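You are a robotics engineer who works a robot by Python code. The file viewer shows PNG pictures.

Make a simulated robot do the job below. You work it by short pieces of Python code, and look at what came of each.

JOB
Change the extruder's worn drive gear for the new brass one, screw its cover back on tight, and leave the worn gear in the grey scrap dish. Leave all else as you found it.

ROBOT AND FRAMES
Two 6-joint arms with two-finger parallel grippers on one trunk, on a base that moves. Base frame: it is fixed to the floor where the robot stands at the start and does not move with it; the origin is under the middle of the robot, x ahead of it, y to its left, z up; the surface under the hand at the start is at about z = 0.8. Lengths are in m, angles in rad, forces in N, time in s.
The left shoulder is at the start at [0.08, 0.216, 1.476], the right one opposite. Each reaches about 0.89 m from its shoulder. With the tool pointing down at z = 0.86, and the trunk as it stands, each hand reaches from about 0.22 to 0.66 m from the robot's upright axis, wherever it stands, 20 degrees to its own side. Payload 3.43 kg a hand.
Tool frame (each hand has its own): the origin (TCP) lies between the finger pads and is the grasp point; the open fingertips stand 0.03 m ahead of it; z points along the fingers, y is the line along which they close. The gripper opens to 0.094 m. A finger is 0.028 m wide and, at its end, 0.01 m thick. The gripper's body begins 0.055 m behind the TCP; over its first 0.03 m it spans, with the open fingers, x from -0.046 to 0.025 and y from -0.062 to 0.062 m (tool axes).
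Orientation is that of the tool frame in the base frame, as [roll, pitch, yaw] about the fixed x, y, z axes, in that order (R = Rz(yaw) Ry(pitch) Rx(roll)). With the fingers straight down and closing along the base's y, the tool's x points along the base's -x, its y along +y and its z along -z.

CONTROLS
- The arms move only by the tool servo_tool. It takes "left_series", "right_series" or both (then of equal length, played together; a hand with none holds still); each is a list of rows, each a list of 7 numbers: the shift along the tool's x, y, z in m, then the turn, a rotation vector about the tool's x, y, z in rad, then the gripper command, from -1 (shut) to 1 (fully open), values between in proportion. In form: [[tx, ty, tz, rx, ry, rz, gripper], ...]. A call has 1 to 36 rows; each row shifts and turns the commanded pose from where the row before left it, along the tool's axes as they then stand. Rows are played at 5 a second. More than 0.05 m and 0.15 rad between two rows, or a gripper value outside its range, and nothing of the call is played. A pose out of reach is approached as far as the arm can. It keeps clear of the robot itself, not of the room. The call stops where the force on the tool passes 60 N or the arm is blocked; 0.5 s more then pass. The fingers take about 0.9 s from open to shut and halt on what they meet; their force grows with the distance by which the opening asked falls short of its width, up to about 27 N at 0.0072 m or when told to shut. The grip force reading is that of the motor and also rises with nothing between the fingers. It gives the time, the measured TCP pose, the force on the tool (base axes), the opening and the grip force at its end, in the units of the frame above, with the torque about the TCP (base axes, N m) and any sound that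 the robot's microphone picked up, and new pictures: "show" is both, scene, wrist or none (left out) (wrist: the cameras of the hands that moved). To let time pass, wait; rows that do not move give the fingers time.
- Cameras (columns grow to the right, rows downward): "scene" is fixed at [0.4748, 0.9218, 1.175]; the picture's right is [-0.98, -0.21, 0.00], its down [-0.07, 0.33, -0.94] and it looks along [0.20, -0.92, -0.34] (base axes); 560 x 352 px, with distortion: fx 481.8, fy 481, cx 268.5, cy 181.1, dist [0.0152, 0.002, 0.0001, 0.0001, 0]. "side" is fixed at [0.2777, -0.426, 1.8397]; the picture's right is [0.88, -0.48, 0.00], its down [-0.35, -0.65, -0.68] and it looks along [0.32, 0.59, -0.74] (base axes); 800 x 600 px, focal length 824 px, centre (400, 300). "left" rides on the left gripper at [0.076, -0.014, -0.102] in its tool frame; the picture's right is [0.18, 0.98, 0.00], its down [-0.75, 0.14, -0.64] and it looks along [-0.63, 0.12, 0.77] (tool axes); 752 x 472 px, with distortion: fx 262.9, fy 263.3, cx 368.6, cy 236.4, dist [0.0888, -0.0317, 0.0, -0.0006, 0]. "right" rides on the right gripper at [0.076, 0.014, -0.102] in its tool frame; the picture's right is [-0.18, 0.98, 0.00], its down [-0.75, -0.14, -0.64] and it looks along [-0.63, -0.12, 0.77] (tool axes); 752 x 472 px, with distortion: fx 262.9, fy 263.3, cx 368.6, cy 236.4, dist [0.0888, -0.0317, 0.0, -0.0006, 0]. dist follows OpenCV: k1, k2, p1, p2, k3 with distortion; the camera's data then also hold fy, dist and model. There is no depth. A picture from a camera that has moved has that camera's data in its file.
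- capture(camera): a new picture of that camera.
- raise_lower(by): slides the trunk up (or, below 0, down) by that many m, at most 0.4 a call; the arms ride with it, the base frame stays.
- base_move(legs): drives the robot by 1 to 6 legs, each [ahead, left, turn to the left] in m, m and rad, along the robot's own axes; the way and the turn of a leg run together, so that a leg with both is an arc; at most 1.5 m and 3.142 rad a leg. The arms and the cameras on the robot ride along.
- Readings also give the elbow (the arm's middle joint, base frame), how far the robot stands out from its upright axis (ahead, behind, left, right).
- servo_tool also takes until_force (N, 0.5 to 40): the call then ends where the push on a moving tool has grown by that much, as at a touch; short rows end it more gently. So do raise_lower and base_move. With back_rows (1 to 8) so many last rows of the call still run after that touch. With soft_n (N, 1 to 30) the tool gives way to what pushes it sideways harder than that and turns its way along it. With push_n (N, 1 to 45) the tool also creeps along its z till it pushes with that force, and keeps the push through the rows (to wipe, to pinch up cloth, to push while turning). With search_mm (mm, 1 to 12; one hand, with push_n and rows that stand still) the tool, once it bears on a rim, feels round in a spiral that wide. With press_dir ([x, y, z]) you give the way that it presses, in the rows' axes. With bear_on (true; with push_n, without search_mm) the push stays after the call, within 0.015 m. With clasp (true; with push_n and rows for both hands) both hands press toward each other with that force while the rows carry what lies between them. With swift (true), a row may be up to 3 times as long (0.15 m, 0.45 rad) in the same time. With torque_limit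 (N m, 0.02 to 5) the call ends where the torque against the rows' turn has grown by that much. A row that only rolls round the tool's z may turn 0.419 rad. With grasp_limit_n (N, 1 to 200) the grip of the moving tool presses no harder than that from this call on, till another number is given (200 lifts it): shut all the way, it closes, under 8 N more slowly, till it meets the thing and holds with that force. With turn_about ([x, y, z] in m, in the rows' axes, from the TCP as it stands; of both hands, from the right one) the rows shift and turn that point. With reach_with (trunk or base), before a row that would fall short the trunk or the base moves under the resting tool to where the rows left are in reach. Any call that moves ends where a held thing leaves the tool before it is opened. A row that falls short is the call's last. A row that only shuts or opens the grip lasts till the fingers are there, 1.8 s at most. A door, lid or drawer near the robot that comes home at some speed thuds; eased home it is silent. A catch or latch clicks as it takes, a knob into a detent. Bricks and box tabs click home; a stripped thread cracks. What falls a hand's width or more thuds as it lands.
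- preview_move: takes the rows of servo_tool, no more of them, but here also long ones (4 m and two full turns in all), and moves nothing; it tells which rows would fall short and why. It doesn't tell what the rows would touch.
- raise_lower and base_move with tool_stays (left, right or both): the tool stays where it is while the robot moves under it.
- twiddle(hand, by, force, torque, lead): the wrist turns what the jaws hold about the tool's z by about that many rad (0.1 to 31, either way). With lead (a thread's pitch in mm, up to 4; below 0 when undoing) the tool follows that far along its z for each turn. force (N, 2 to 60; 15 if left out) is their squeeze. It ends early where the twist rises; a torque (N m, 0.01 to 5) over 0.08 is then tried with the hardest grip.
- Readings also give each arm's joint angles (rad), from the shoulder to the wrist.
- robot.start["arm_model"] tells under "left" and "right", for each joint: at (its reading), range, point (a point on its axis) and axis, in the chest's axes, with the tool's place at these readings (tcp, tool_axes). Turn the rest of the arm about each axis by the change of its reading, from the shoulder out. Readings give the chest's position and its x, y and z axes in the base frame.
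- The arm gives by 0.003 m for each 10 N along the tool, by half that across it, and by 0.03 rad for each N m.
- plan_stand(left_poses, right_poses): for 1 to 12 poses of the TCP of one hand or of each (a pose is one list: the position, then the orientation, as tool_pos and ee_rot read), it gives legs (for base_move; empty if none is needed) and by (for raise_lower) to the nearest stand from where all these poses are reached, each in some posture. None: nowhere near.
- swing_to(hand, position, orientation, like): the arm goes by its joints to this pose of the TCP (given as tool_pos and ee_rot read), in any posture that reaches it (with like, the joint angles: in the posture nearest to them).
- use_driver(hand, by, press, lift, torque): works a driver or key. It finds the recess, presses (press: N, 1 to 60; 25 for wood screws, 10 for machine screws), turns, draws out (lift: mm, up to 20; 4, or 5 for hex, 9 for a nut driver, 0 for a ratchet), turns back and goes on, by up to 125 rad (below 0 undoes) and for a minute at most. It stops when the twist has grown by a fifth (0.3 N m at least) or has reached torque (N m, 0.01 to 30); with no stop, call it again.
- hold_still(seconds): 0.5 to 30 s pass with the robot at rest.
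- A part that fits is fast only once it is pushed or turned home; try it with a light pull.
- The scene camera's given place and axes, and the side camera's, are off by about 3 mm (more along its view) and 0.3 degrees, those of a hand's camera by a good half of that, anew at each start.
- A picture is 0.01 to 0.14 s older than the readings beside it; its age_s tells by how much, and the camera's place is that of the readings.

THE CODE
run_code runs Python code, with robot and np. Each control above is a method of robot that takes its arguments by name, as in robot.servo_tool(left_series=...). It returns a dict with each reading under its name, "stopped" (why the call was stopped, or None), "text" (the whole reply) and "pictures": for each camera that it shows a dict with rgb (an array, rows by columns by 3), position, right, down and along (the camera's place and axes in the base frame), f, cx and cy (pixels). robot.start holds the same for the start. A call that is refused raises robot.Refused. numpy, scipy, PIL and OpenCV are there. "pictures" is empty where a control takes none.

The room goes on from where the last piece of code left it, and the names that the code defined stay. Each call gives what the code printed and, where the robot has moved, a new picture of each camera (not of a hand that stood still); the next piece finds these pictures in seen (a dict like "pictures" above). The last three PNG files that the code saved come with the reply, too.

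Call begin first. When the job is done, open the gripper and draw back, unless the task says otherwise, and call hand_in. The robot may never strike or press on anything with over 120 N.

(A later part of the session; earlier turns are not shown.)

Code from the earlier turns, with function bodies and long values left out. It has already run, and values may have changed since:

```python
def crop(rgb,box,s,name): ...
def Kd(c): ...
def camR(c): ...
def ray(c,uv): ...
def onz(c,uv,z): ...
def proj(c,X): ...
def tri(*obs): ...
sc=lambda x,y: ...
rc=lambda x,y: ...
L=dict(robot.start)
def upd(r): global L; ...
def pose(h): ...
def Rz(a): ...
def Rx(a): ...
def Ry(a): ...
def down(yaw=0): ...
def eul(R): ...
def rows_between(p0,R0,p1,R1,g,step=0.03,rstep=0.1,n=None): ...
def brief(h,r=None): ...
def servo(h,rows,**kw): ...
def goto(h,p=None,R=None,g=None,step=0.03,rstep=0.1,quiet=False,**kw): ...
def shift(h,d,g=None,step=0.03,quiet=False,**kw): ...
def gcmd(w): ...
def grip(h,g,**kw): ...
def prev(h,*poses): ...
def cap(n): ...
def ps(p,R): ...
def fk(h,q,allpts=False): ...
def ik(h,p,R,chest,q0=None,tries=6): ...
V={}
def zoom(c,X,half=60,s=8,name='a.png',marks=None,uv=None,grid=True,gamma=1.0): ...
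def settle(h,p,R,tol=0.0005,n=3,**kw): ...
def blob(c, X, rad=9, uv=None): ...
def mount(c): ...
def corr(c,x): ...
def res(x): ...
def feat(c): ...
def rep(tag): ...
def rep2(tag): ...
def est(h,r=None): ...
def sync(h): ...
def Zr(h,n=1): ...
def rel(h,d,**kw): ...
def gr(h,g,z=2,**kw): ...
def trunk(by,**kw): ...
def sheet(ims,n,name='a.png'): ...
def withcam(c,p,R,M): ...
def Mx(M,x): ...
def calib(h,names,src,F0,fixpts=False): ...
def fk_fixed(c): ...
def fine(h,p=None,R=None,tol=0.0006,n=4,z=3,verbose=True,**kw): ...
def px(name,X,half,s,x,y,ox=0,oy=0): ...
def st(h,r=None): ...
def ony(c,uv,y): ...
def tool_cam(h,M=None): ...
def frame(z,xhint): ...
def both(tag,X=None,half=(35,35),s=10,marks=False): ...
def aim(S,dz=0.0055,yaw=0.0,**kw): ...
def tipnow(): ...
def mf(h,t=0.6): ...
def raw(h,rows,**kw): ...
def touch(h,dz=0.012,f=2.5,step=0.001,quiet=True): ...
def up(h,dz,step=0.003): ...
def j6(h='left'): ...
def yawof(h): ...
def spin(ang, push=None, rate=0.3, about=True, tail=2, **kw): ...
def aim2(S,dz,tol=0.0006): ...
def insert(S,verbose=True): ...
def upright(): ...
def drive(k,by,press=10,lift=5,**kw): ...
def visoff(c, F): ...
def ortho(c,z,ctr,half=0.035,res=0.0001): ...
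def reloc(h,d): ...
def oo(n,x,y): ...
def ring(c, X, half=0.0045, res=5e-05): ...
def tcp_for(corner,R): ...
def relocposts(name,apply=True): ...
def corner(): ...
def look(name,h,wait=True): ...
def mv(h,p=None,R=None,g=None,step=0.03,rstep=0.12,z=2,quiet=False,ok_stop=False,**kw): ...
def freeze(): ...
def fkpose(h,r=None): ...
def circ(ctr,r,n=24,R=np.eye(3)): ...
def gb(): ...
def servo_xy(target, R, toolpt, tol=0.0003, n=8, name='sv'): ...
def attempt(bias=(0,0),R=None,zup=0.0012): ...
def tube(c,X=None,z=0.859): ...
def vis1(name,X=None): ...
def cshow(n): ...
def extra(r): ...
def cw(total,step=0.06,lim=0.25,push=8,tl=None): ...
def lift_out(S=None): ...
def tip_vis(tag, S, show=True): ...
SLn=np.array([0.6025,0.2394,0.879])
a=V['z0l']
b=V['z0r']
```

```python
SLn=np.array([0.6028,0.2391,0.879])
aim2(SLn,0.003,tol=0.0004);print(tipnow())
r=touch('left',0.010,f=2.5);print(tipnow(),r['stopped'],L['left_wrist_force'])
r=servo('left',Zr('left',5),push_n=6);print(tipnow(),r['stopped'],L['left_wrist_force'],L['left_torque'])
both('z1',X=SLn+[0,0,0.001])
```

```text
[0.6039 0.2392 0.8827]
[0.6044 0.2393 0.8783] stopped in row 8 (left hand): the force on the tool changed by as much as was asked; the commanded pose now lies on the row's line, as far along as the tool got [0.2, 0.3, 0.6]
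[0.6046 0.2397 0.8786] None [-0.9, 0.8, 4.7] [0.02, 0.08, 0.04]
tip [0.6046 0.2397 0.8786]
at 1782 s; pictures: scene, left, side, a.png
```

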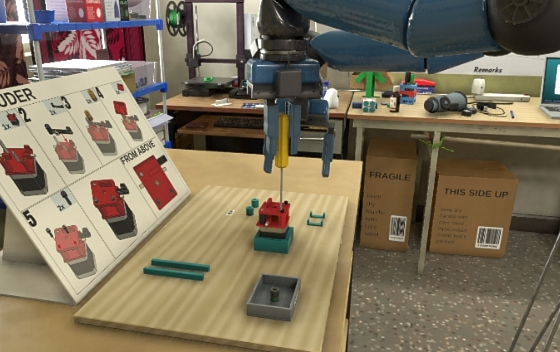

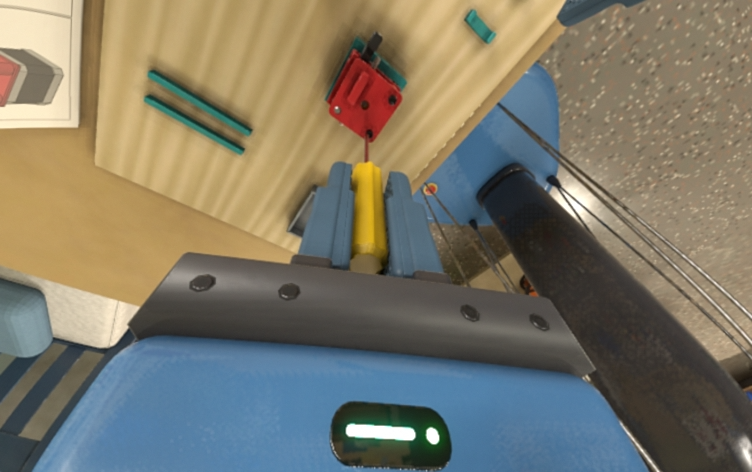

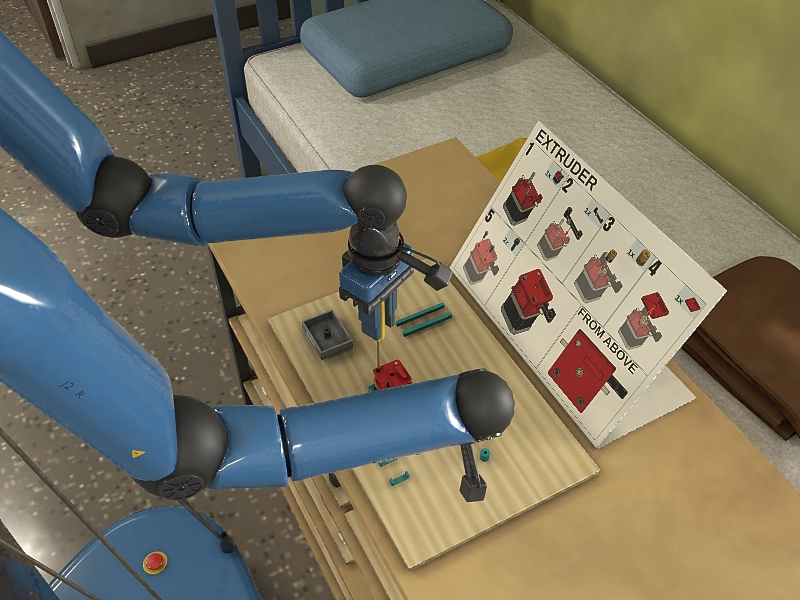

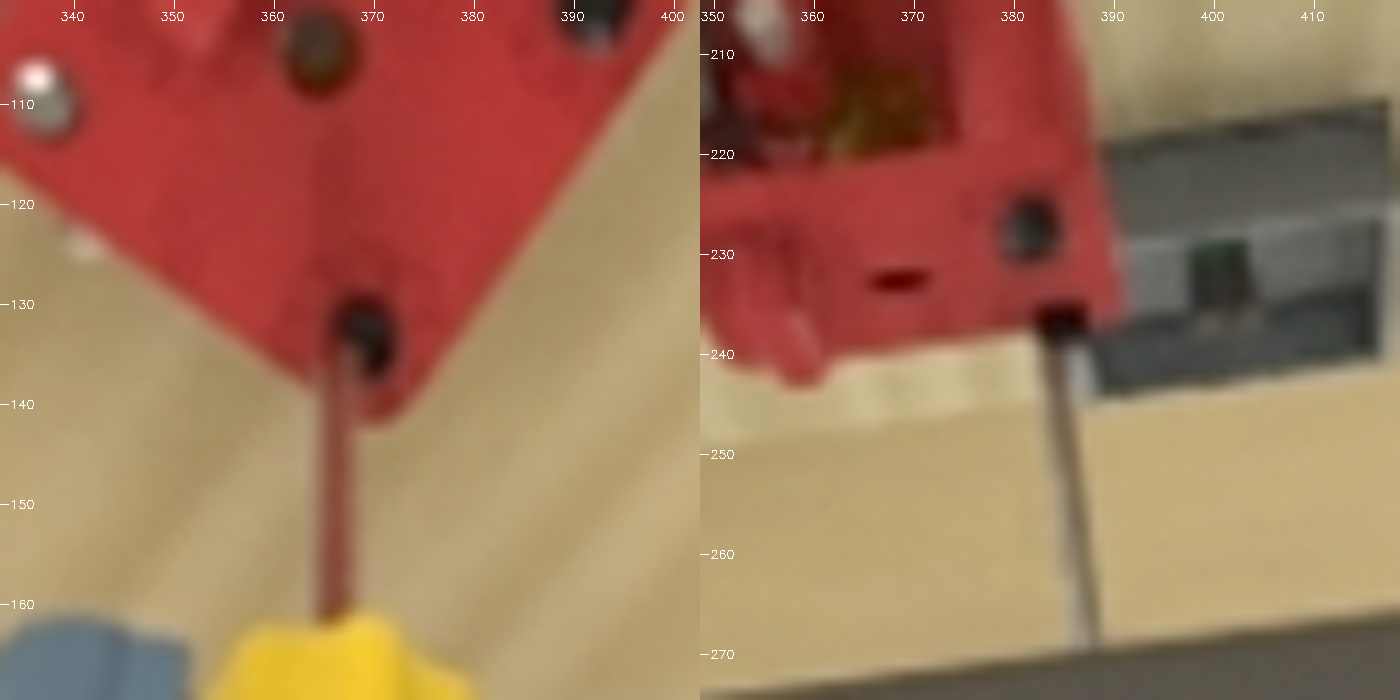

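```python
a=V['z1l']
hd=onz(a,(368.8,133.2),0.8778);print('head',hd,'tip',tipnow(),proj(a,tipnow()))
def slide_to(T,push=3,n=6,gain=0.6,zin=0.8772,tol=0.0003):
    for i in range(n):
        t=tipnow();e=np.array([T[0]-t[0],T[1]-t[1],0])
        if t[2]<zin: print('in');return True
        if np.linalg.norm(e)<tol: break
        d=e*gain
        r=servo('left',[[*map(float,est('left')[1].T@d),0,0,0,-1.]]+Zr('left',3),push_n=push)
        print(tipnow(),L['left_wrist_force'],L['left_torque'],r['stopped'] or '',extra(r) or '')
    return tipnow()[2]<zin
slide_to(hd)
both('z2',X=SLn+[0,0,0.001])
```

```text
head [0.6028 0.2386 0.8778] tip [0.6046 0.2397 0.8786] [366.2809 133.4504]
[0.6043 0.2389 0.8786] [0.1, -0.1, 2.5] [0.08, -0.12, 0.04]  
[0.6027 0.2379 0.8777] [0.0, -0.9, 1.6] [-0.08, -0.08, 0.02]  
[0.6029 0.2382 0.8771] [0.8, -0.6, 2.2] [-0.12, -0.09, 0.0]  
in
tip [0.6029 0.2382 0.8771]
at 1786 s; pictures: scene, side, a.png
```

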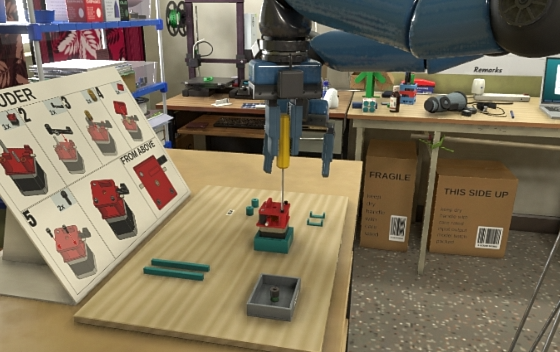

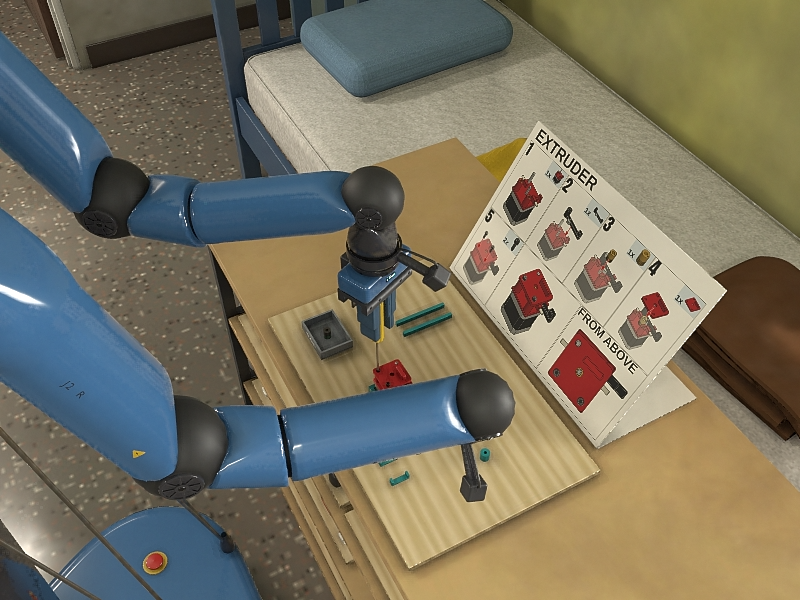

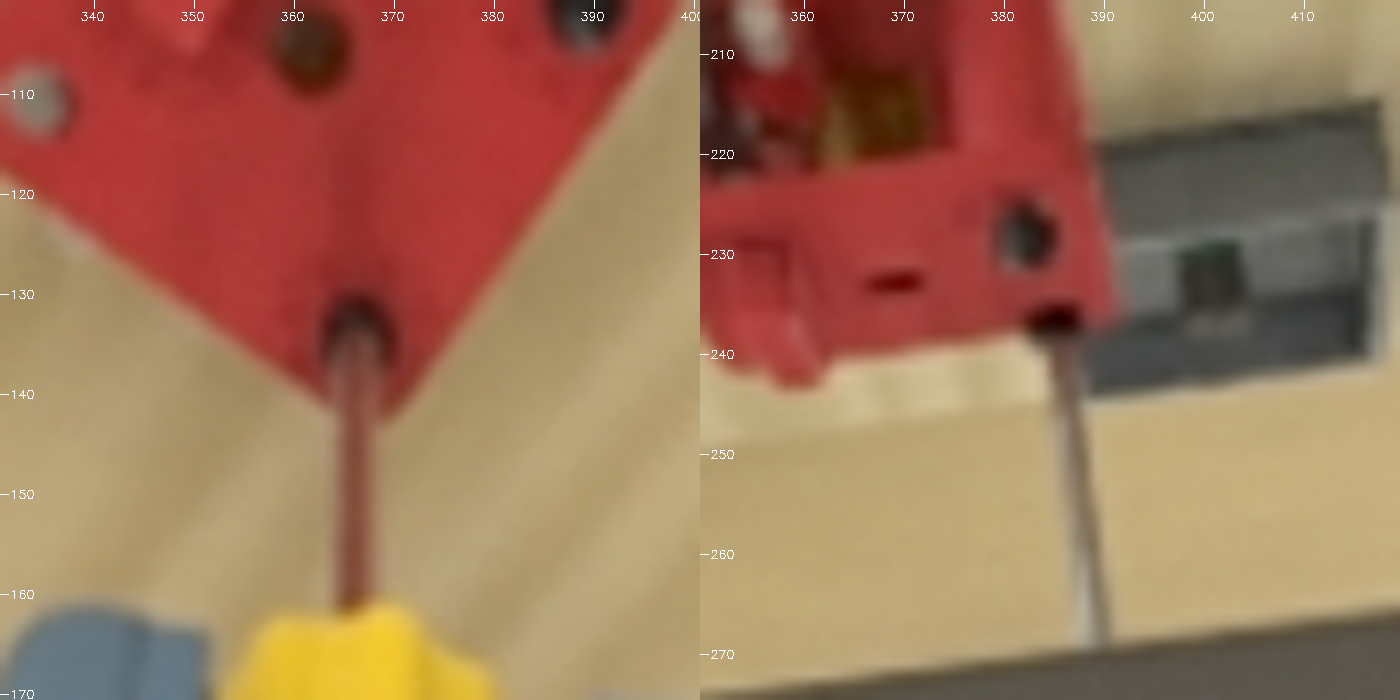

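```python
r=servo('left',Zr('left',6),push_n=8);print(tipnow(),L['left_wrist_force'],L['left_torque'])
r=cw(1.5,step=0.12,lim=0.2)
```

```text
[0.6027 0.238  0.8768] [-0.5, -1.3, 7.1] [-0.15, -0.02, 0.01]
j6 2.463 z 0.8766 F [-0.6, -0.5, 6.4] T [-0.13, -0.01, -0.01] open 0.019  
j6 2.340 z 0.8762 F [-0.7, -0.5, 6.9] T [-0.17, -0.09, 0.0] open 0.019  
j6 2.222 z 0.8765 F [0.1, -1.1, 6.2] T [-0.06, 0.07, 0.03] open 0.019  
j6 2.100 z 0.8757 F [-0.6, -0.7, 9.1] T [0.01, 0.1, 0.04] open 0.019  
j6 1.983 z 0.8759 F [-1.1, -0.6, 7.6] T [-0.13, 0.18, -0.01] open 0.019  
j6 1.861 z 0.8755 F [-1.6, -0.4, 7.2] T [-0.09, 0.18, 0.0] open 0.019  
j6 1.742 z 0.8758 F [0.4, -0.8, 7.2] T [-0.12, 0.0, 0.03] open 0.019  
j6 1.623 z 0.8756 F [-1.4, -0.5, 8.0] T [-0.1, 0.12, 0.04] open 0.019  
j6 1.497 z 0.8758 F [-2.0, -0.5, 7.3] T [-0.03, 0.14, 0.03] open 0.019  
j6 1.377 z 0.8753 F [-0.6, -0.4, 8.4] T [-0.06, 0.18, -0.01] open 0.019  
j6 1.264 z 0.8759 F [-1.0, 0.1, 7.5] T [0.03, 0.15, -0.01] open 0.019  
j6 1.140 z 0.8757 F [-0.8, -1.2, 9.1] T [0.02, 0.13, -0.01] open 0.019
at 1800 s; pictures: scene, left, side
```

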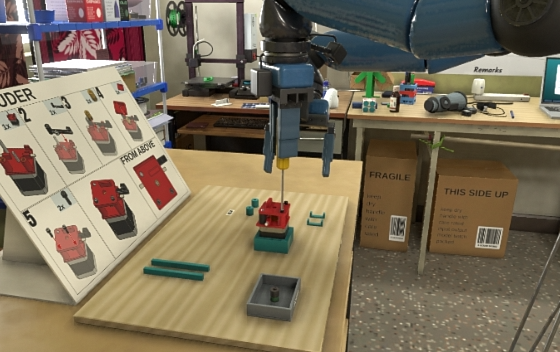

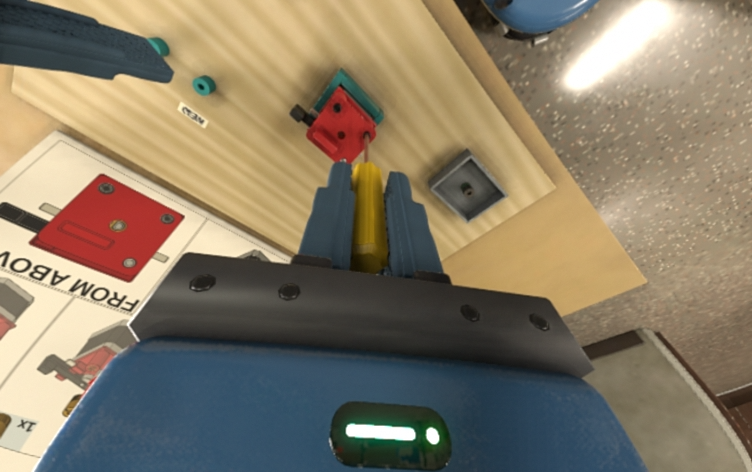

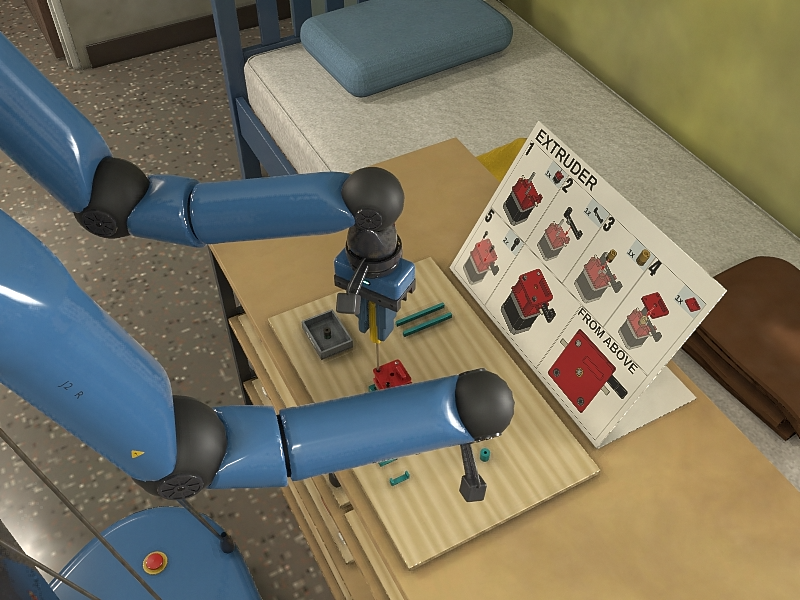

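```python
r=cw(3.9,step=0.12,lim=0.2)
```

```text
j6 1.023 z 0.8754 F [-2.5, 1.4, 7.5] T [0.0, 0.17, -0.02] open 0.019  
j6 0.901 z 0.8763 F [-1.2, -0.7, 7.5] T [0.0, 0.12, 0.05] open 0.019  
j6 0.782 z 0.8763 F [-0.8, 0.8, 7.8] T [0.07, 0.17, -0.02] open 0.019  
j6 0.658 z 0.8766 F [-2.0, 0.7, 7.4] T [0.11, 0.26, -0.07] open 0.019  
j6 0.536 z 0.8757 F [-0.8, 1.2, 7.7] T [0.1, 0.15, 0.04] open 0.019  
j6 0.421 z 0.8759 F [-1.6, 1.1, 7.3] T [0.17, 0.17, 0.04] open 0.019  
j6 0.300 z 0.8753 F [-1.7, 1.8, 7.8] T [0.15, 0.12, 0.0] open 0.019  
j6 0.182 z 0.8758 F [-1.3, 1.7, 5.6] T [0.23, 0.16, -0.02] open 0.019  
j6 0.058 z 0.8759 F [-1.4, 1.4, 7.6] T [0.23, 0.2, -0.03] open 0.019  
j6 -0.059 z 0.8760 F [-2.3, 2.3, 7.0] T [0.22, 0.23, 0.01] open 0.019  
j6 -0.180 z 0.8759 F [-1.6, 2.8, 8.0] T [0.2, 0.11, 0.03] open 0.019  
j6 -0.297 z 0.8760 F [-1.4, 3.0, 7.3] T [0.26, 0.09, 0.04] open 0.019  
j6 -0.422 z 0.8762 F [-0.1, 1.8, 8.3] T [0.26, 0.03, -0.01] open 0.019  
j6 -0.545 z 0.8755 F [-0.3, 2.0, 7.5] T [0.2, 0.01, -0.03] open 0.019  
j6 -0.665 z 0.8764 F [-0.5, 0.6, 7.3] T [0.27, 0.07, 0.0] open 0.019  
j6 -0.784 z 0.8765 F [-0.9, 2.8, 8.5] T [0.3, 0.09, 0.01] open 0.019  
j6 -0.899 z 0.8759 F [0.3, 1.7, 7.7] T [0.27, 0.11, 0.03] open 0.019  
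j6 -1.016 z 0.8759 F [0.8, 2.5, 6.7] T [0.32, -0.03, 0.03] open 0.019  
j6 -1.138 z 0.8756 F [-0.3, 1.5, 6.9] T [0.26, -0.04, 0.01] open 0.019  
j6 -1.260 z 0.8752 F [0.1, 2.3, 7.8] T [0.28, -0.06, 0.0] open 0.019  
j6 -1.384 z 0.8757 F [-0.1, 2.5, 7.0] T [0.24, -0.08, 0.01] open 0.019  
j6 -1.501 z 0.8760 F [1.1, 1.8, 7.7] T [0.27, -0.13, 0.04] open 0.019  
j6 -1.621 z 0.8750 F [0.7, 1.8, 7.9] T [0.25, -0.06, 0.01] open 0.019  
j6 -1.740 z 0.8755 F [0.9, 1.3, 7.4] T [0.22, -0.08, 0.03] open 0.019  
j6 -1.861 z 0.8763 F [0.5, 1.4, 7.8] T [0.2, -0.14, 0.0] open 0.019  
j6 -1.981 z 0.8757 F [1.1, 1.4, 7.5] T [0.24, -0.14, -0.01] open 0.019  
j6 -2.101 z 0.8761 F [1.9, 1.3, 7.9] T [0.2, -0.13, 0.0] open 0.019  
j6 -2.217 z 0.8753 F [1.6, 0.9, 7.4] T [0.14, -0.12, 0.01] open 0.019  
j6 -2.340 z 0.8753 F [2.0, 1.3, 7.9] T [0.07, -0.15, 0.05] open 0.019  
j6 -2.461 z 0.8761 F [0.6, -0.7, 8.7] T [0.0, -0.07, -0.01] open 0.019  
j6 -2.585 z 0.8756 F [1.3, 0.4, 8.6] T [0.08, -0.1, 0.06] open 0.019  
j6 -2.700 z 0.8757 F [-0.4, 1.1, 7.0] T [0.08, -0.04, 0.02] open 0.019
at 1833 s; pictures: scene, left, side
```

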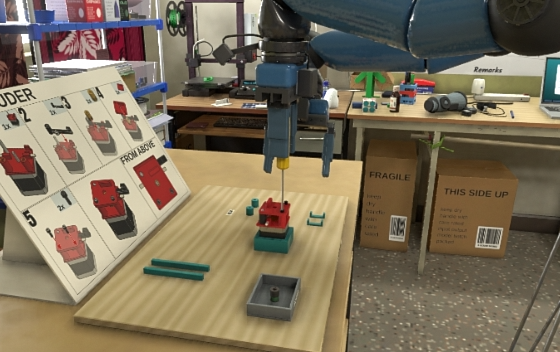

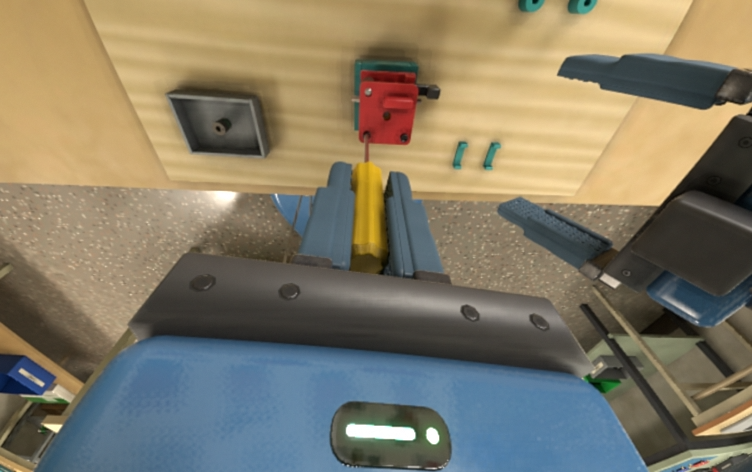

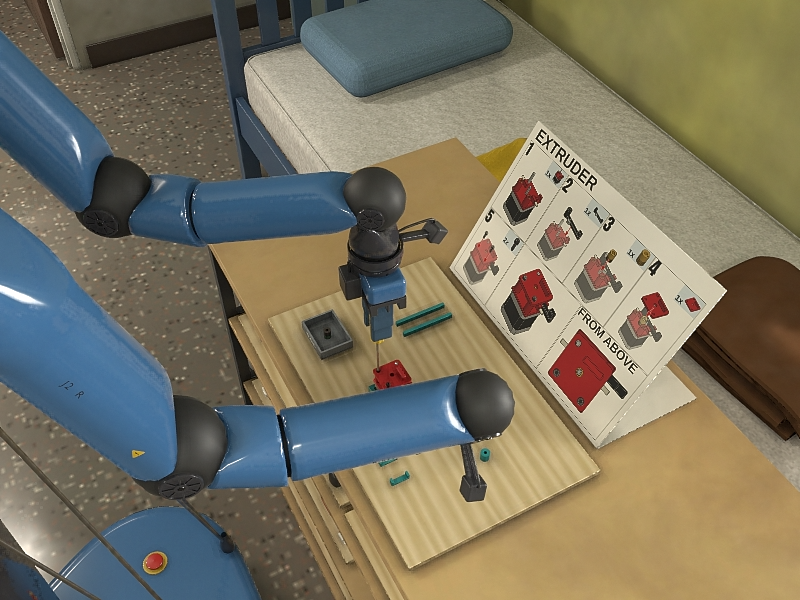

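```python
def reinsert(S,zin,back=5*np.pi/3):
    lift_out()
    if back: spin(-back)
    upd(robot.hold_still(seconds=0.6))
    aim2(S,0.003,tol=0.0005);print('aimed',tipnow(),'j6',j6())
    r=touch('left',0.010,f=2.5);print('touch',tipnow(),bool(r['stopped']),L['left_wrist_force'])
    servo('left',Zr('left',4),push_n=3);print(tipnow())
    ok=slide_to(S,zin=zin)
    print('ok',ok,tipnow());return ok
SLn=np.array([0.6028,0.2384,0.8786])
ok=reinsert(SLn,0.8772)
both('z3',X=SLn+[0,0,0.001])
```

```text
out [0.603  0.239  0.8812] [1.2, 0.0, -4.4] side F was [ 0.42 -0.01  1.22]
aimed [0.6033 0.2381 0.8821] j6 2.534
touch [0.6027 0.2385 0.8793] True [-0.4, -0.1, 1.9]
[0.6019 0.2388 0.8789]
[0.6032 0.238  0.8799] [-1.1, -0.2, 3.1] [0.06, 0.05, -0.01]  
[0.6032 0.238  0.8799] [-1.5, 1.1, 2.8] [0.06, 0.11, -0.02]  
[0.6033 0.238  0.8795] [0.3, -0.6, 2.9] [0.05, 0.06, -0.01]  
[0.6026 0.2384 0.8794] [0.2, 0.4, 3.0] [0.03, 0.04, 0.0]  
ok False [0.6026 0.2384 0.8794]
tip [0.6021 0.2388 0.8787]
at 1854 s; pictures: scene, left, side, a.png
```

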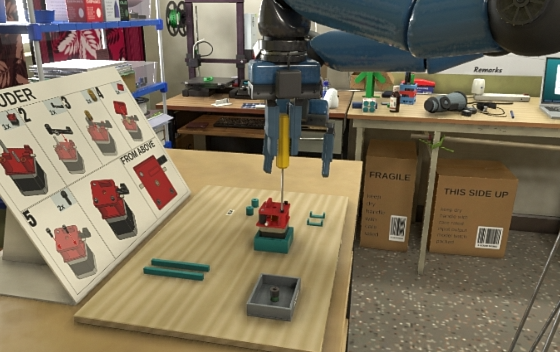

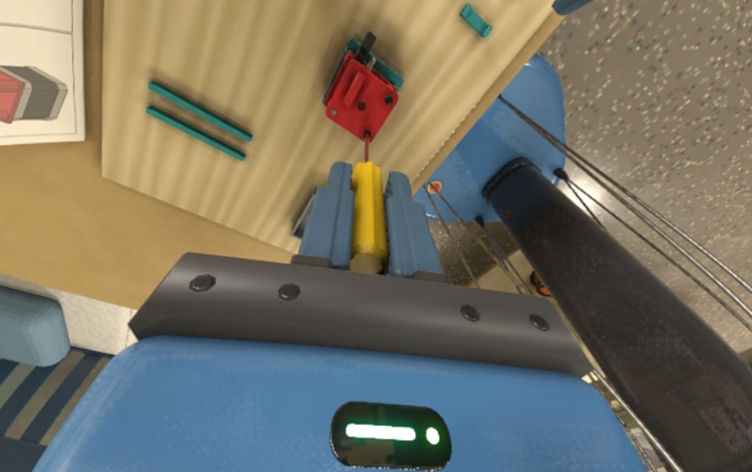

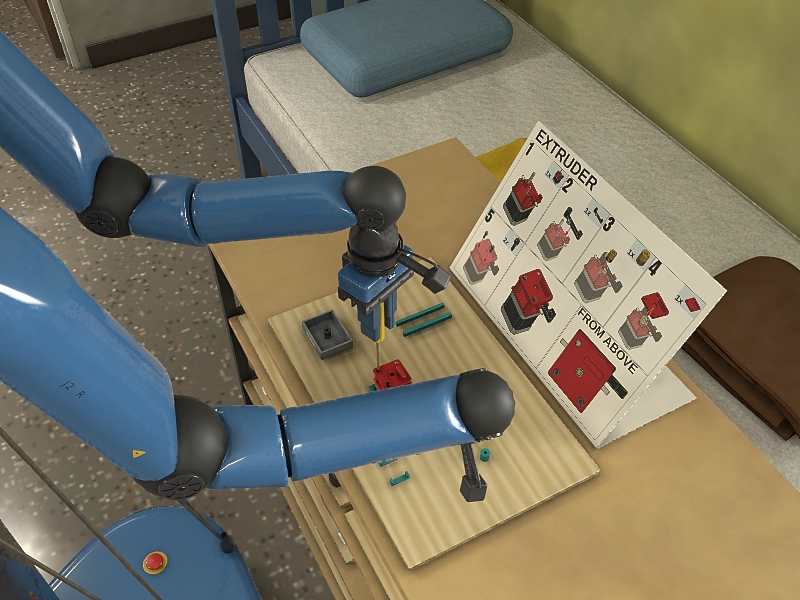

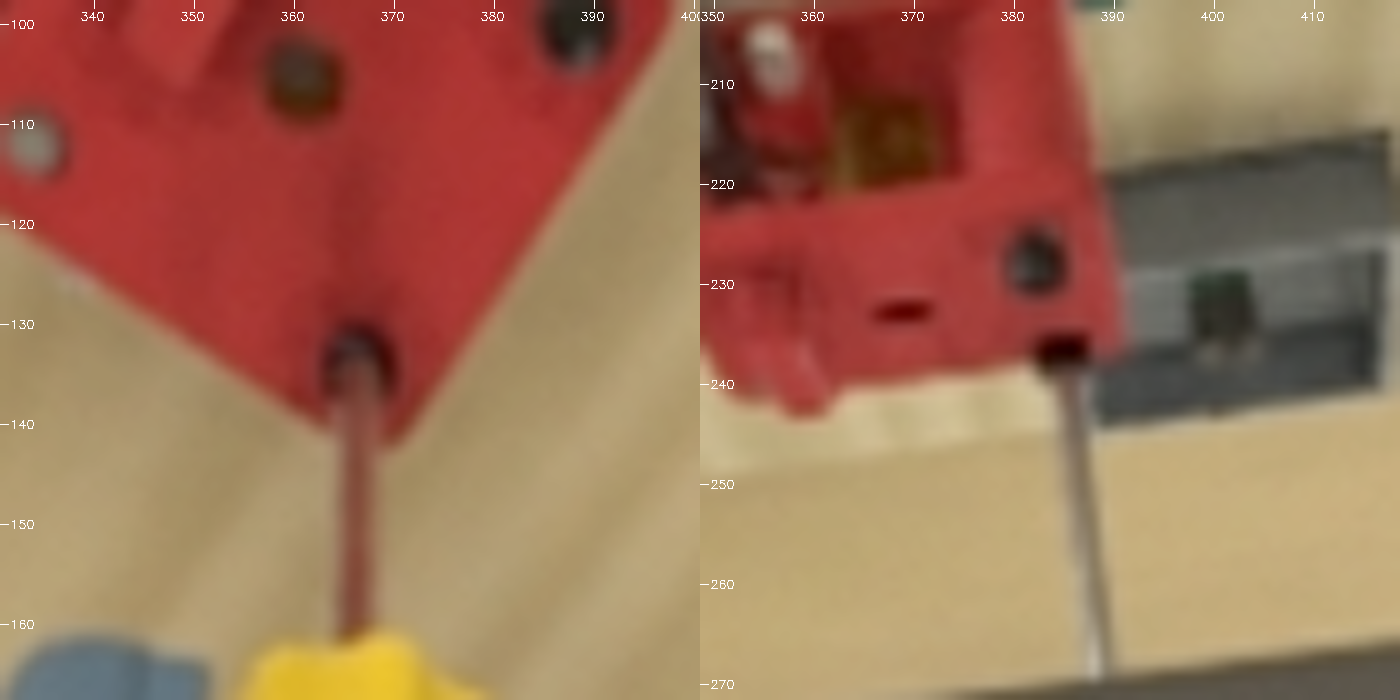

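```python
def seek(zin,push=4,n=10,step=0.1):
    for i in range(n):
        r=servo('left',[[0,0,0,0,0,step/2,-1.]]*2+Zr('left',2),push_n=push)
        t=tipnow();print('j6 %.3f'%j6(),t,L['left_wrist_force'],L['left_torque'],r['stopped'] or '',extra(r) or '')
        if t[2]<zin: return True
    return False
ok=seek(0.8772);print(ok)
both('z4',X=SLn+[0,0,0.001])
```

```text
j6 2.435 [0.6028 0.2384 0.8791] [-0.6, 0.1, 5.4] [0.06, 0.1, -0.03]  
j6 2.335 [0.6022 0.2388 0.8776] [0.6, -0.9, 2.4] [-0.06, 0.02, 0.02]  
j6 2.236 [0.6029 0.2386 0.8778] [0.0, 0.3, 3.7] [0.04, 0.0, 0.0]  
j6 2.136 [0.6027 0.2389 0.8779] [0.5, 0.5, 3.0] [0.04, 0.05, 0.03]  
j6 2.040 [0.602  0.2388 0.8775] [-0.7, 0.4, 2.8] [0.04, 0.03, -0.04]  
j6 1.937 [0.6025 0.2385 0.878 ] [-0.8, 0.0, 4.6] [-0.03, 0.15, 0.0]  
j6 1.836 [0.602  0.2378 0.8777] [-1.4, 0.0, 3.0] [0.01, 0.14, -0.02]  
j6 1.737 [0.6019 0.239  0.8775] [-1.6, -0.5, 3.9] [-0.02, 0.2, -0.02]  
j6 1.637 [0.6022 0.2392 0.878 ] [-0.9, 0.5, 3.3] [0.0, 0.09, 0.01]  
j6 1.541 [0.6026 0.2384 0.8783] [-1.1, -0.6, 2.8] [0.0, 0.12, 0.04]  
False
tip [0.6021 0.2387 0.8776]
at 1865 s; pictures: scene, left, side, a.png
```

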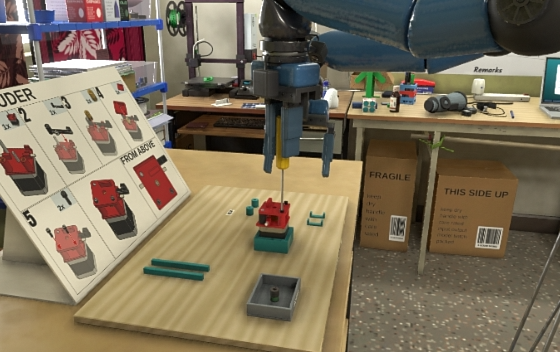

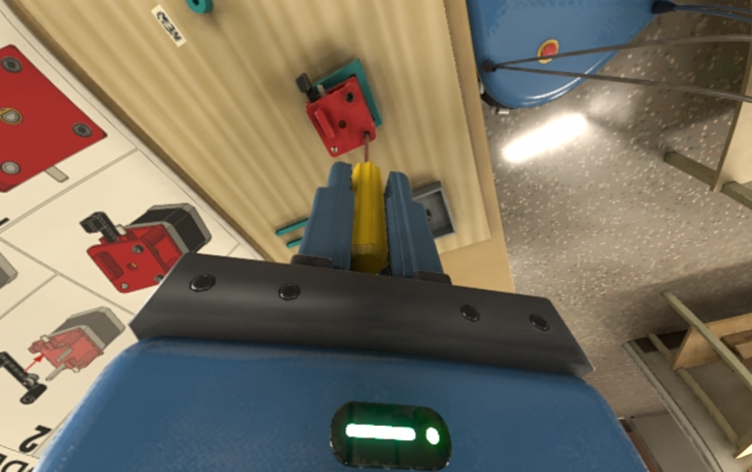

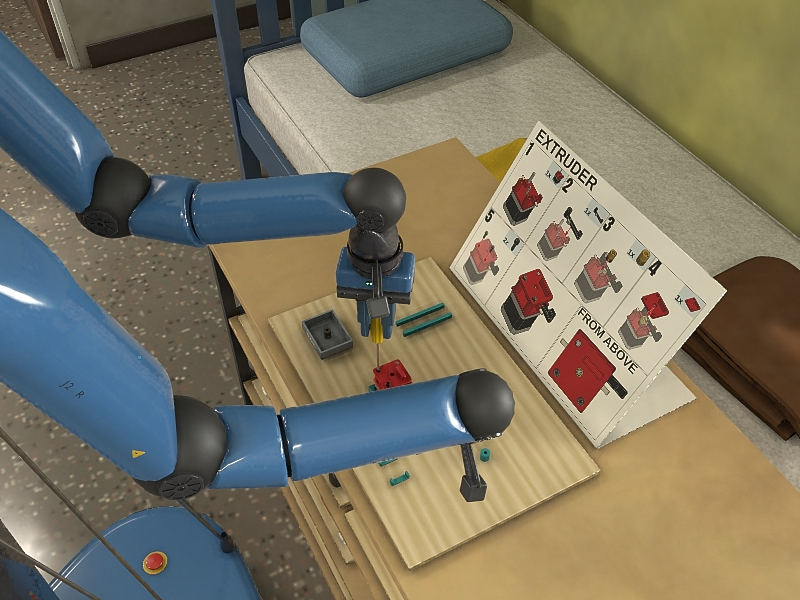

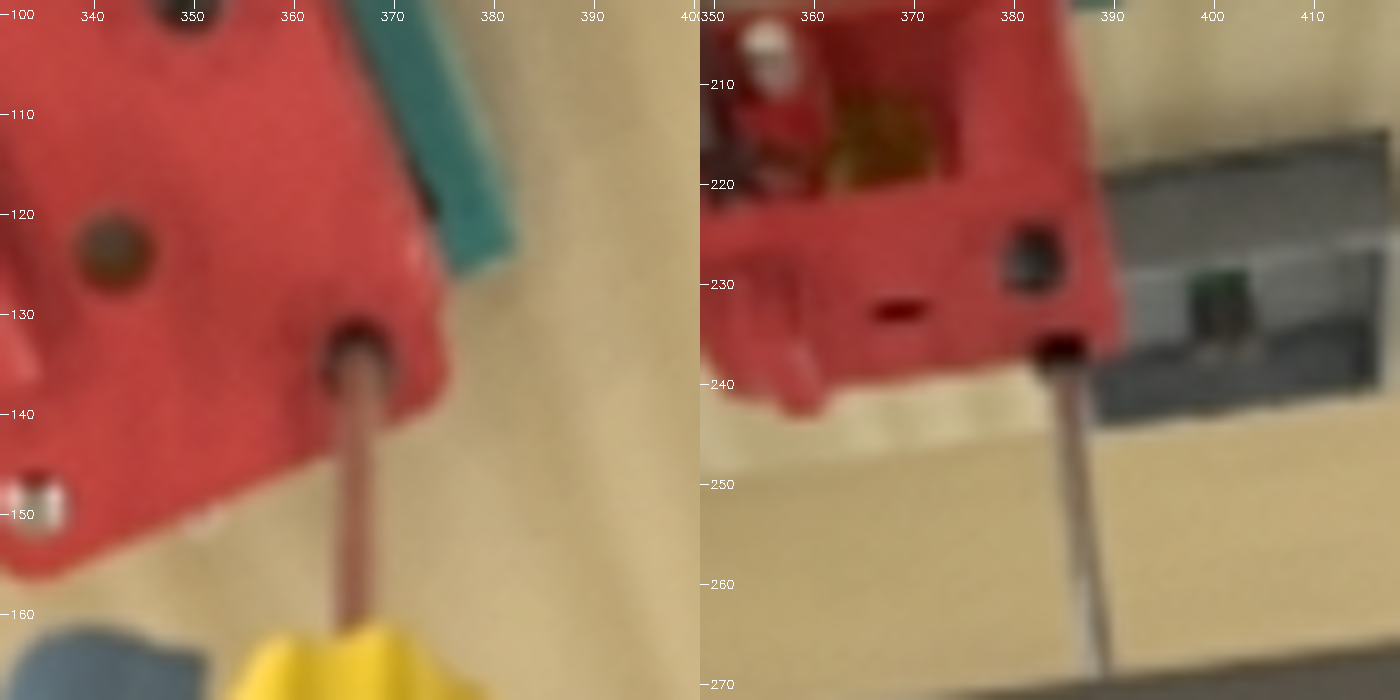

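```python
r=servo('left',Zr('left',6),push_n=8);print(tipnow(),L['left_wrist_force'],L['left_torque'])
r=cw(4.3,step=0.14,lim=0.2)
```

```text
[0.6014 0.2388 0.8772] [-1.9, 0.3, 7.5] [0.08, 0.27, -0.02]
j6 1.395 z 0.8775 F [-2.8, 1.3, 7.1] T [0.12, 0.23, -0.06] open 0.019  
j6 1.258 z 0.8779 F [-1.0, 1.8, 7.8] T [0.12, 0.27, 0.0] open 0.019  
j6 1.114 z 0.8778 F [-2.4, 2.4, 7.8] T [0.21, 0.24, 0.0] open 0.019  
j6 0.979 z 0.8782 F [-2.7, 1.4, 7.6] T [0.18, 0.28, 0.01] open 0.019  
j6 0.834 z 0.8780 F [-2.0, 0.9, 7.9] T [0.15, 0.31, 0.01] open 0.019  
j6 0.693 z 0.8773 F [-2.6, 1.2, 7.7] T [0.19, 0.34, 0.0] open 0.019  
j6 0.560 z 0.8778 F [-3.2, 1.5, 6.2] T [0.22, 0.32, 0.03] open 0.019  
j6 0.415 z 0.8780 F [-2.7, 1.5, 7.8] T [0.26, 0.34, 0.01] open 0.019  
j6 0.281 z 0.8783 F [-3.1, 2.0, 8.6] T [0.25, 0.35, 0.0] open 0.019  
j6 0.133 z 0.8778 F [-2.3, 2.5, 7.4] T [0.25, 0.25, -0.01] open 0.019  
j6 0.000 z 0.8773 F [-1.8, 2.8, 7.4] T [0.28, 0.19, 0.02] open 0.019  
j6 -0.143 z 0.8778 F [-1.6, 2.3, 7.7] T [0.28, 0.23, 0.03] open 0.019  
j6 -0.281 z 0.8778 F [-2.2, 2.4, 7.1] T [0.29, 0.25, 0.0] open 0.019  
j6 -0.422 z 0.8782 F [-2.2, 1.5, 7.8] T [0.25, 0.25, 0.03] open 0.019  
j6 -0.564 z 0.8779 F [-1.3, 2.0, 7.8] T [0.34, 0.17, -0.01] open 0.019  
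j6 -0.696 z 0.8777 F [-1.0, 3.5, 7.5] T [0.33, 0.12, 0.0] open 0.019  
j6 -0.846 z 0.8779 F [-1.0, 2.2, 8.0] T [0.29, 0.11, -0.02] open 0.019  
j6 -0.979 z 0.8779 F [-0.5, 3.1, 7.1] T [0.23, 0.1, -0.02] open 0.019  
j6 -1.124 z 0.8775 F [-0.6, 3.0, 6.8] T [0.26, 0.05, 0.03] open 0.019  
j6 -1.265 z 0.8775 F [-0.2, 2.5, 8.2] T [0.29, 0.08, 0.0] open 0.019  
j6 -1.401 z 0.8776 F [-0.3, 1.8, 6.9] T [0.34, 0.04, 0.03] open 0.019  
j6 -1.543 z 0.8778 F [0.1, 2.8, 7.6] T [0.32, -0.02, 0.02] open 0.019  
j6 -1.682 z 0.8778 F [-0.5, 2.8, 8.2] T [0.31, 0.06, 0.0] open 0.019  
j6 -1.820 z 0.8775 F [0.7, 2.3, 7.2] T [0.32, 0.0, 0.01] open 0.019  
j6 -1.963 z 0.8784 F [0.0, 2.1, 6.8] T [0.15, -0.01, -0.04] open 0.019  
j6 -2.103 z 0.8784 F [1.1, 1.1, 7.1] T [0.2, 0.0, 0.01] open 0.019  
j6 -2.241 z 0.8784 F [-0.5, 1.1, 7.2] T [0.19, 0.02, 0.01] open 0.019  
j6 -2.379 z 0.8776 F [0.5, 2.1, 7.0] T [0.12, -0.03, -0.01] open 0.019  
j6 -2.522 z 0.8770 F [-0.1, 1.2, 7.5] T [0.1, 0.08, 0.07] open 0.019  
j6 -2.662 z 0.8780 F [0.3, 2.3, 5.5] T [0.09, 0.06, -0.01] open 0.019  
j6 -2.801 z 0.8774 F [-0.5, 1.6, 7.3] T [0.08, -0.04, -0.01] open 0.019
at 1898 s; pictures: scene, left, side
```

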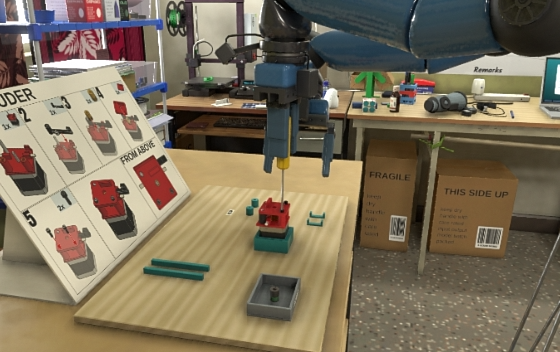

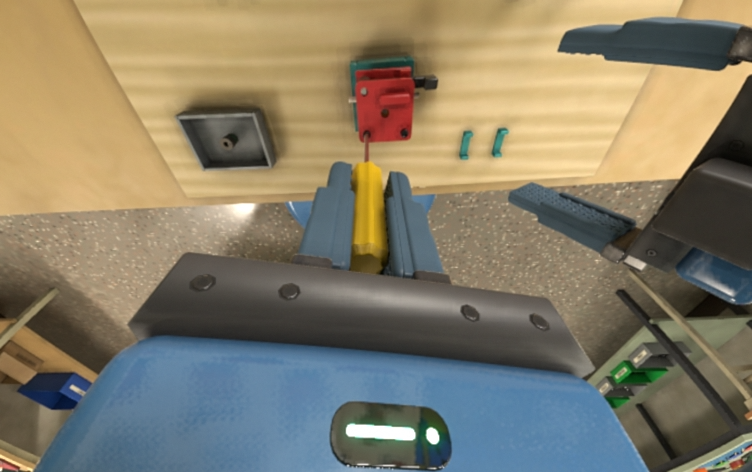

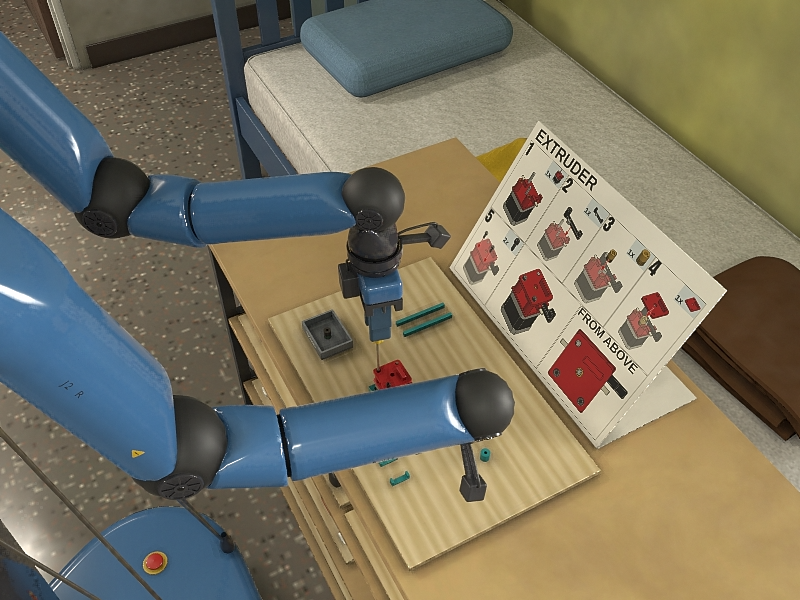

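```python
def center(push=8,n=5,thr=0.6):
    for i in range(n):
        r=servo('left',Zr('left',6),push_n=push);F=np.array(L['left_mean force']);T=np.array(L['left_torque'])
        print('  c',tipnow(),F,T)
        if np.hypot(*F[:2])<thr: break
        servo('left',[[*map(float,est('left')[1].T@np.array([F[0],F[1],0])*0.0005),0,0,0,-1.]]+Zr('left',2),push_n=push)
center()
for s in (-1,1,-1,1):
    r=servo('left',[[0,0,0,0,0,0.06*s,-1.]]*3+Zr('left',3),push_n=10);print('j6 %.3f'%j6(),tipnow(),L['left_mean force'],L['left_torque'])
both('z5',X=SLn+[0,0,0.001])
```

```text
c [0.6024 0.2387 0.8774] [0.17 0.61 7.28] [ 0.08 -0.03  0.01]
  c [0.6038 0.2381 0.8785] [-0.33  1.03  7.13] [ 0.13  0.12 -0.01]
  c [0.6034 0.2384 0.8781] [ 0.34 -0.22  7.11] [ 0.   -0.06 -0.01]
j6 -2.627 [0.6032 0.2387 0.8778] [0.1, 0.16, 9.28] [0.02, -0.01, 0.0]
j6 -2.803 [0.6039 0.2388 0.8781] [0.35, 0.23, 9.51] [-0.03, -0.05, -0.01]
j6 -2.627 [0.603  0.2392 0.8776] [0.24, 0.56, 9.33] [0.0, -0.08, 0.01]
j6 -2.805 [0.6026 0.2391 0.8775] [0.28, -0.07, 9.47] [0.01, -0.08, 0.02]
tip [0.6026 0.2392 0.8775]
at 1911 s; pictures: scene, side, a.png
```

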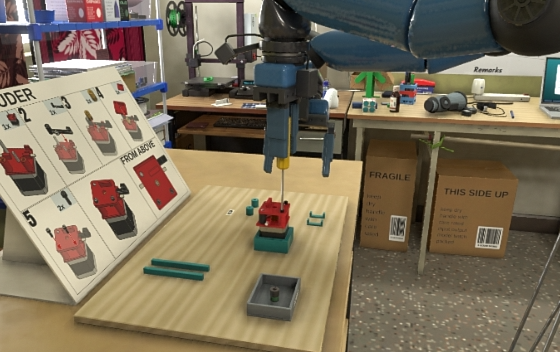

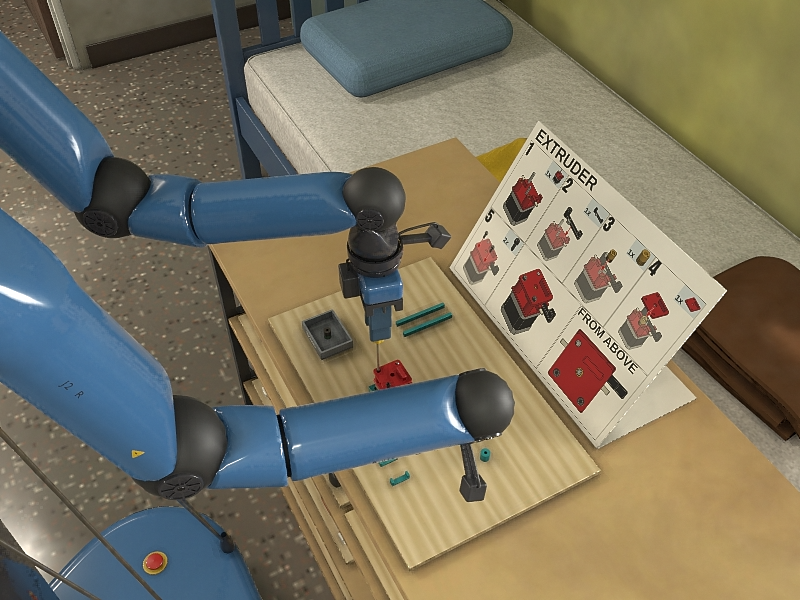

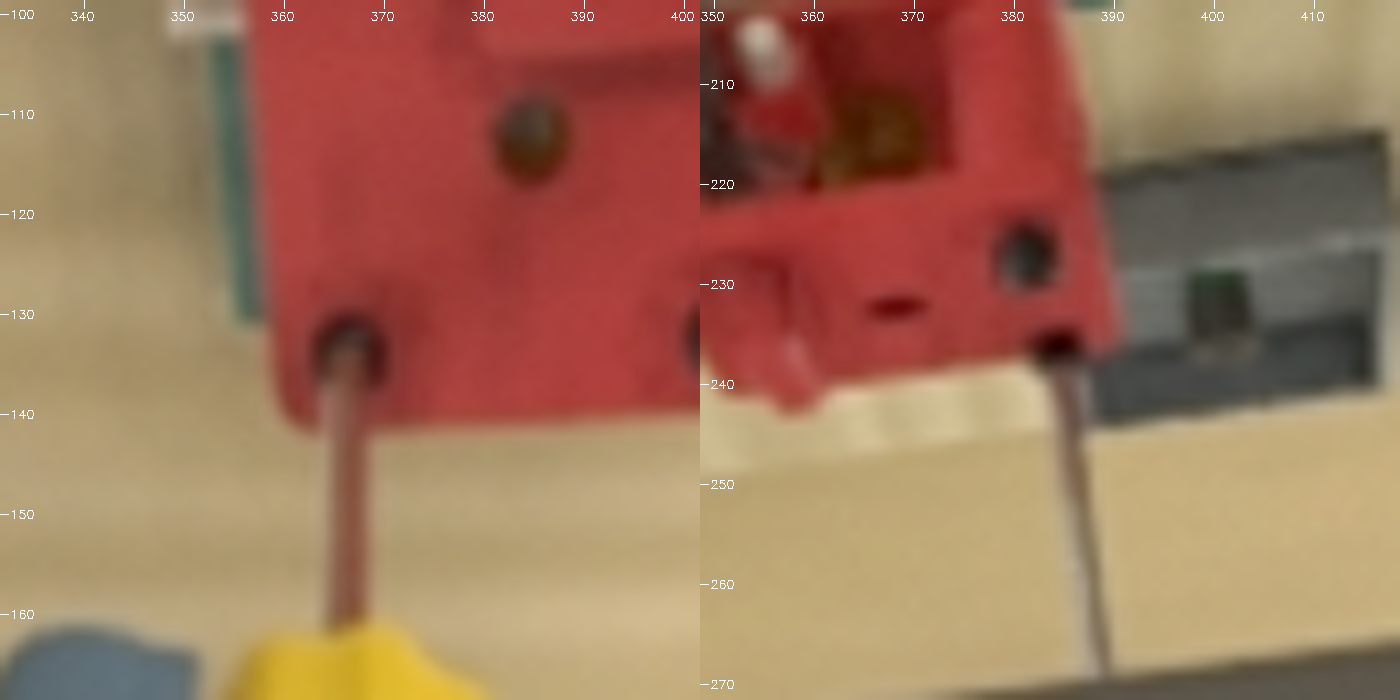

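```python
print(L['chest position'],L['left_tool_pos'],est('left')[0],L['right_tool_pos'],est('right')[0],L['trunk travel left (down, up)'])
print([k for k in V if k[0] in 'yz'])
sheet([zoom(V[k],None,(30,45),7,None,uv=(385,260),gamma=0.8) for k in ['z1r','z2r','z3r','z5r']],4)
```

```text
[0.111, 0.2992, 1.501] [0.6041, 0.2401, 1.0001] [0.6027 0.239  1.0011] [0.6017, 0.0924, 0.9232] [0.6021 0.0942 0.9234] [-0.833, 0.007]
['y0l', 'y0r', 'z0l', 'z0r', 'z1l', 'z1r', 'z2l', 'z2r', 'z3l', 'z3r', 'z4l', 'z4r', 'z5l', 'z5r']
at 1911 s; pictures: a.png
```

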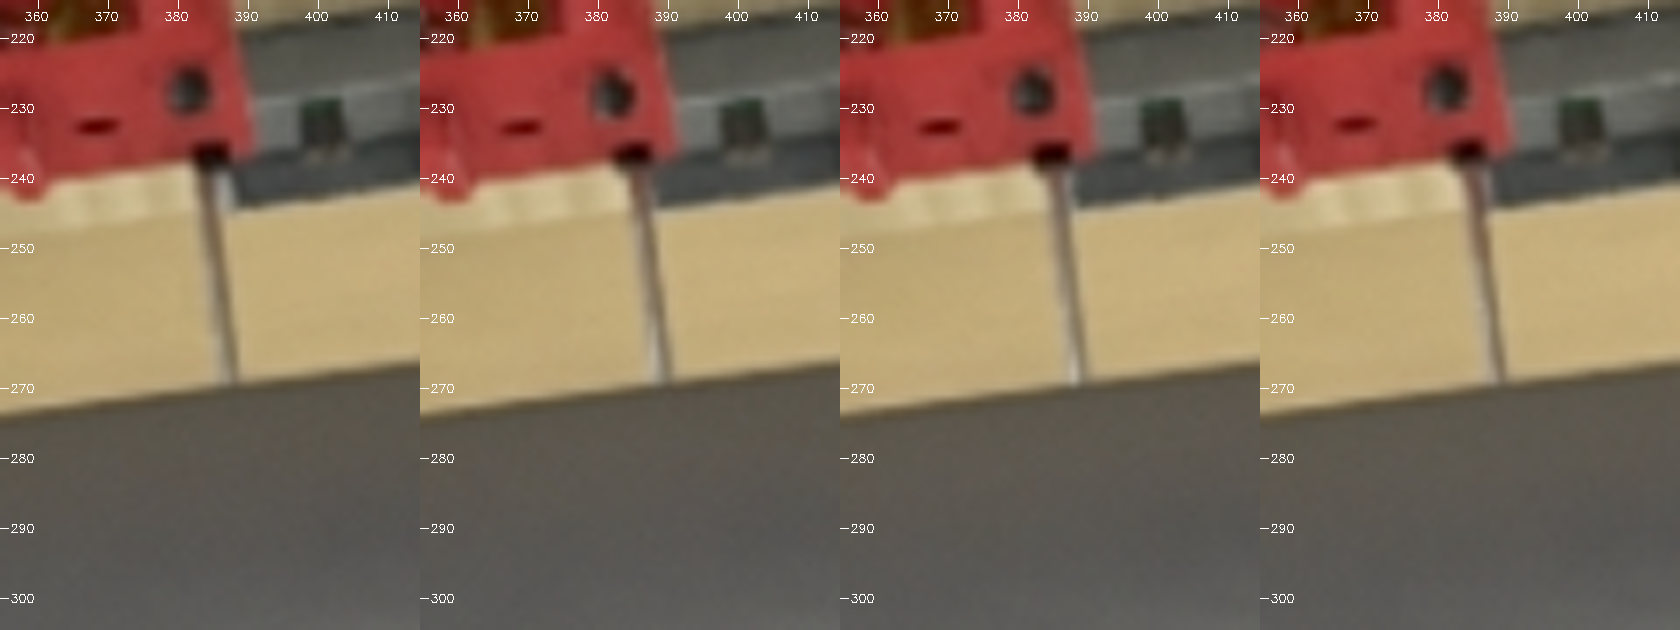

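```python
def lift_out2(zt=0.8835):
    servo('left',Zr('left',6),push_n=1.5)
    for i in range(3):
        F=mf('left',0.5)
        if np.hypot(*F[:2])<0.6: break
        servo('left',[[*map(float,est('left')[1].T@np.array([F[0],F[1],0])*0.0005),0,0,0,-1.]]+Zr('left',2))
    sync('left');log=[]
    for i in range(10):
        up('left',0.002,step=0.001);F=mf('left',0.5);z=tipnow()[2];log.append((round(z,4),round(F[2],1)))
        if z>zt and F[2]>-1.0: break
        if F[2]<-2.5: servo('left',[[0,0,0,0,0,-0.05,-1.],[0,0,0,0,0,0.1,-1.],[0,0,0,0,0,-0.05,-1.]]+Zr('left',1))
    print('out',[(float(a),float(b)) for a,b in log],tipnow());sync('left')
    return tipnow()[2]>zt and F[2]>-1.0
print(lift_out2())
both('z6',X=SLn+[0,0,0.001])
```

```text
out [(0.8782, -3.5), (0.8785, -3.2), (0.8807, -3.8), (0.8843, -3.9), (0.8851, -4.4), (0.8878, -3.6), (0.8914, -0.1)] [0.6028 0.2378 0.8914]
True
tip [0.6028 0.2378 0.8914]
at 1935 s; pictures: scene, left, side, a.png
```

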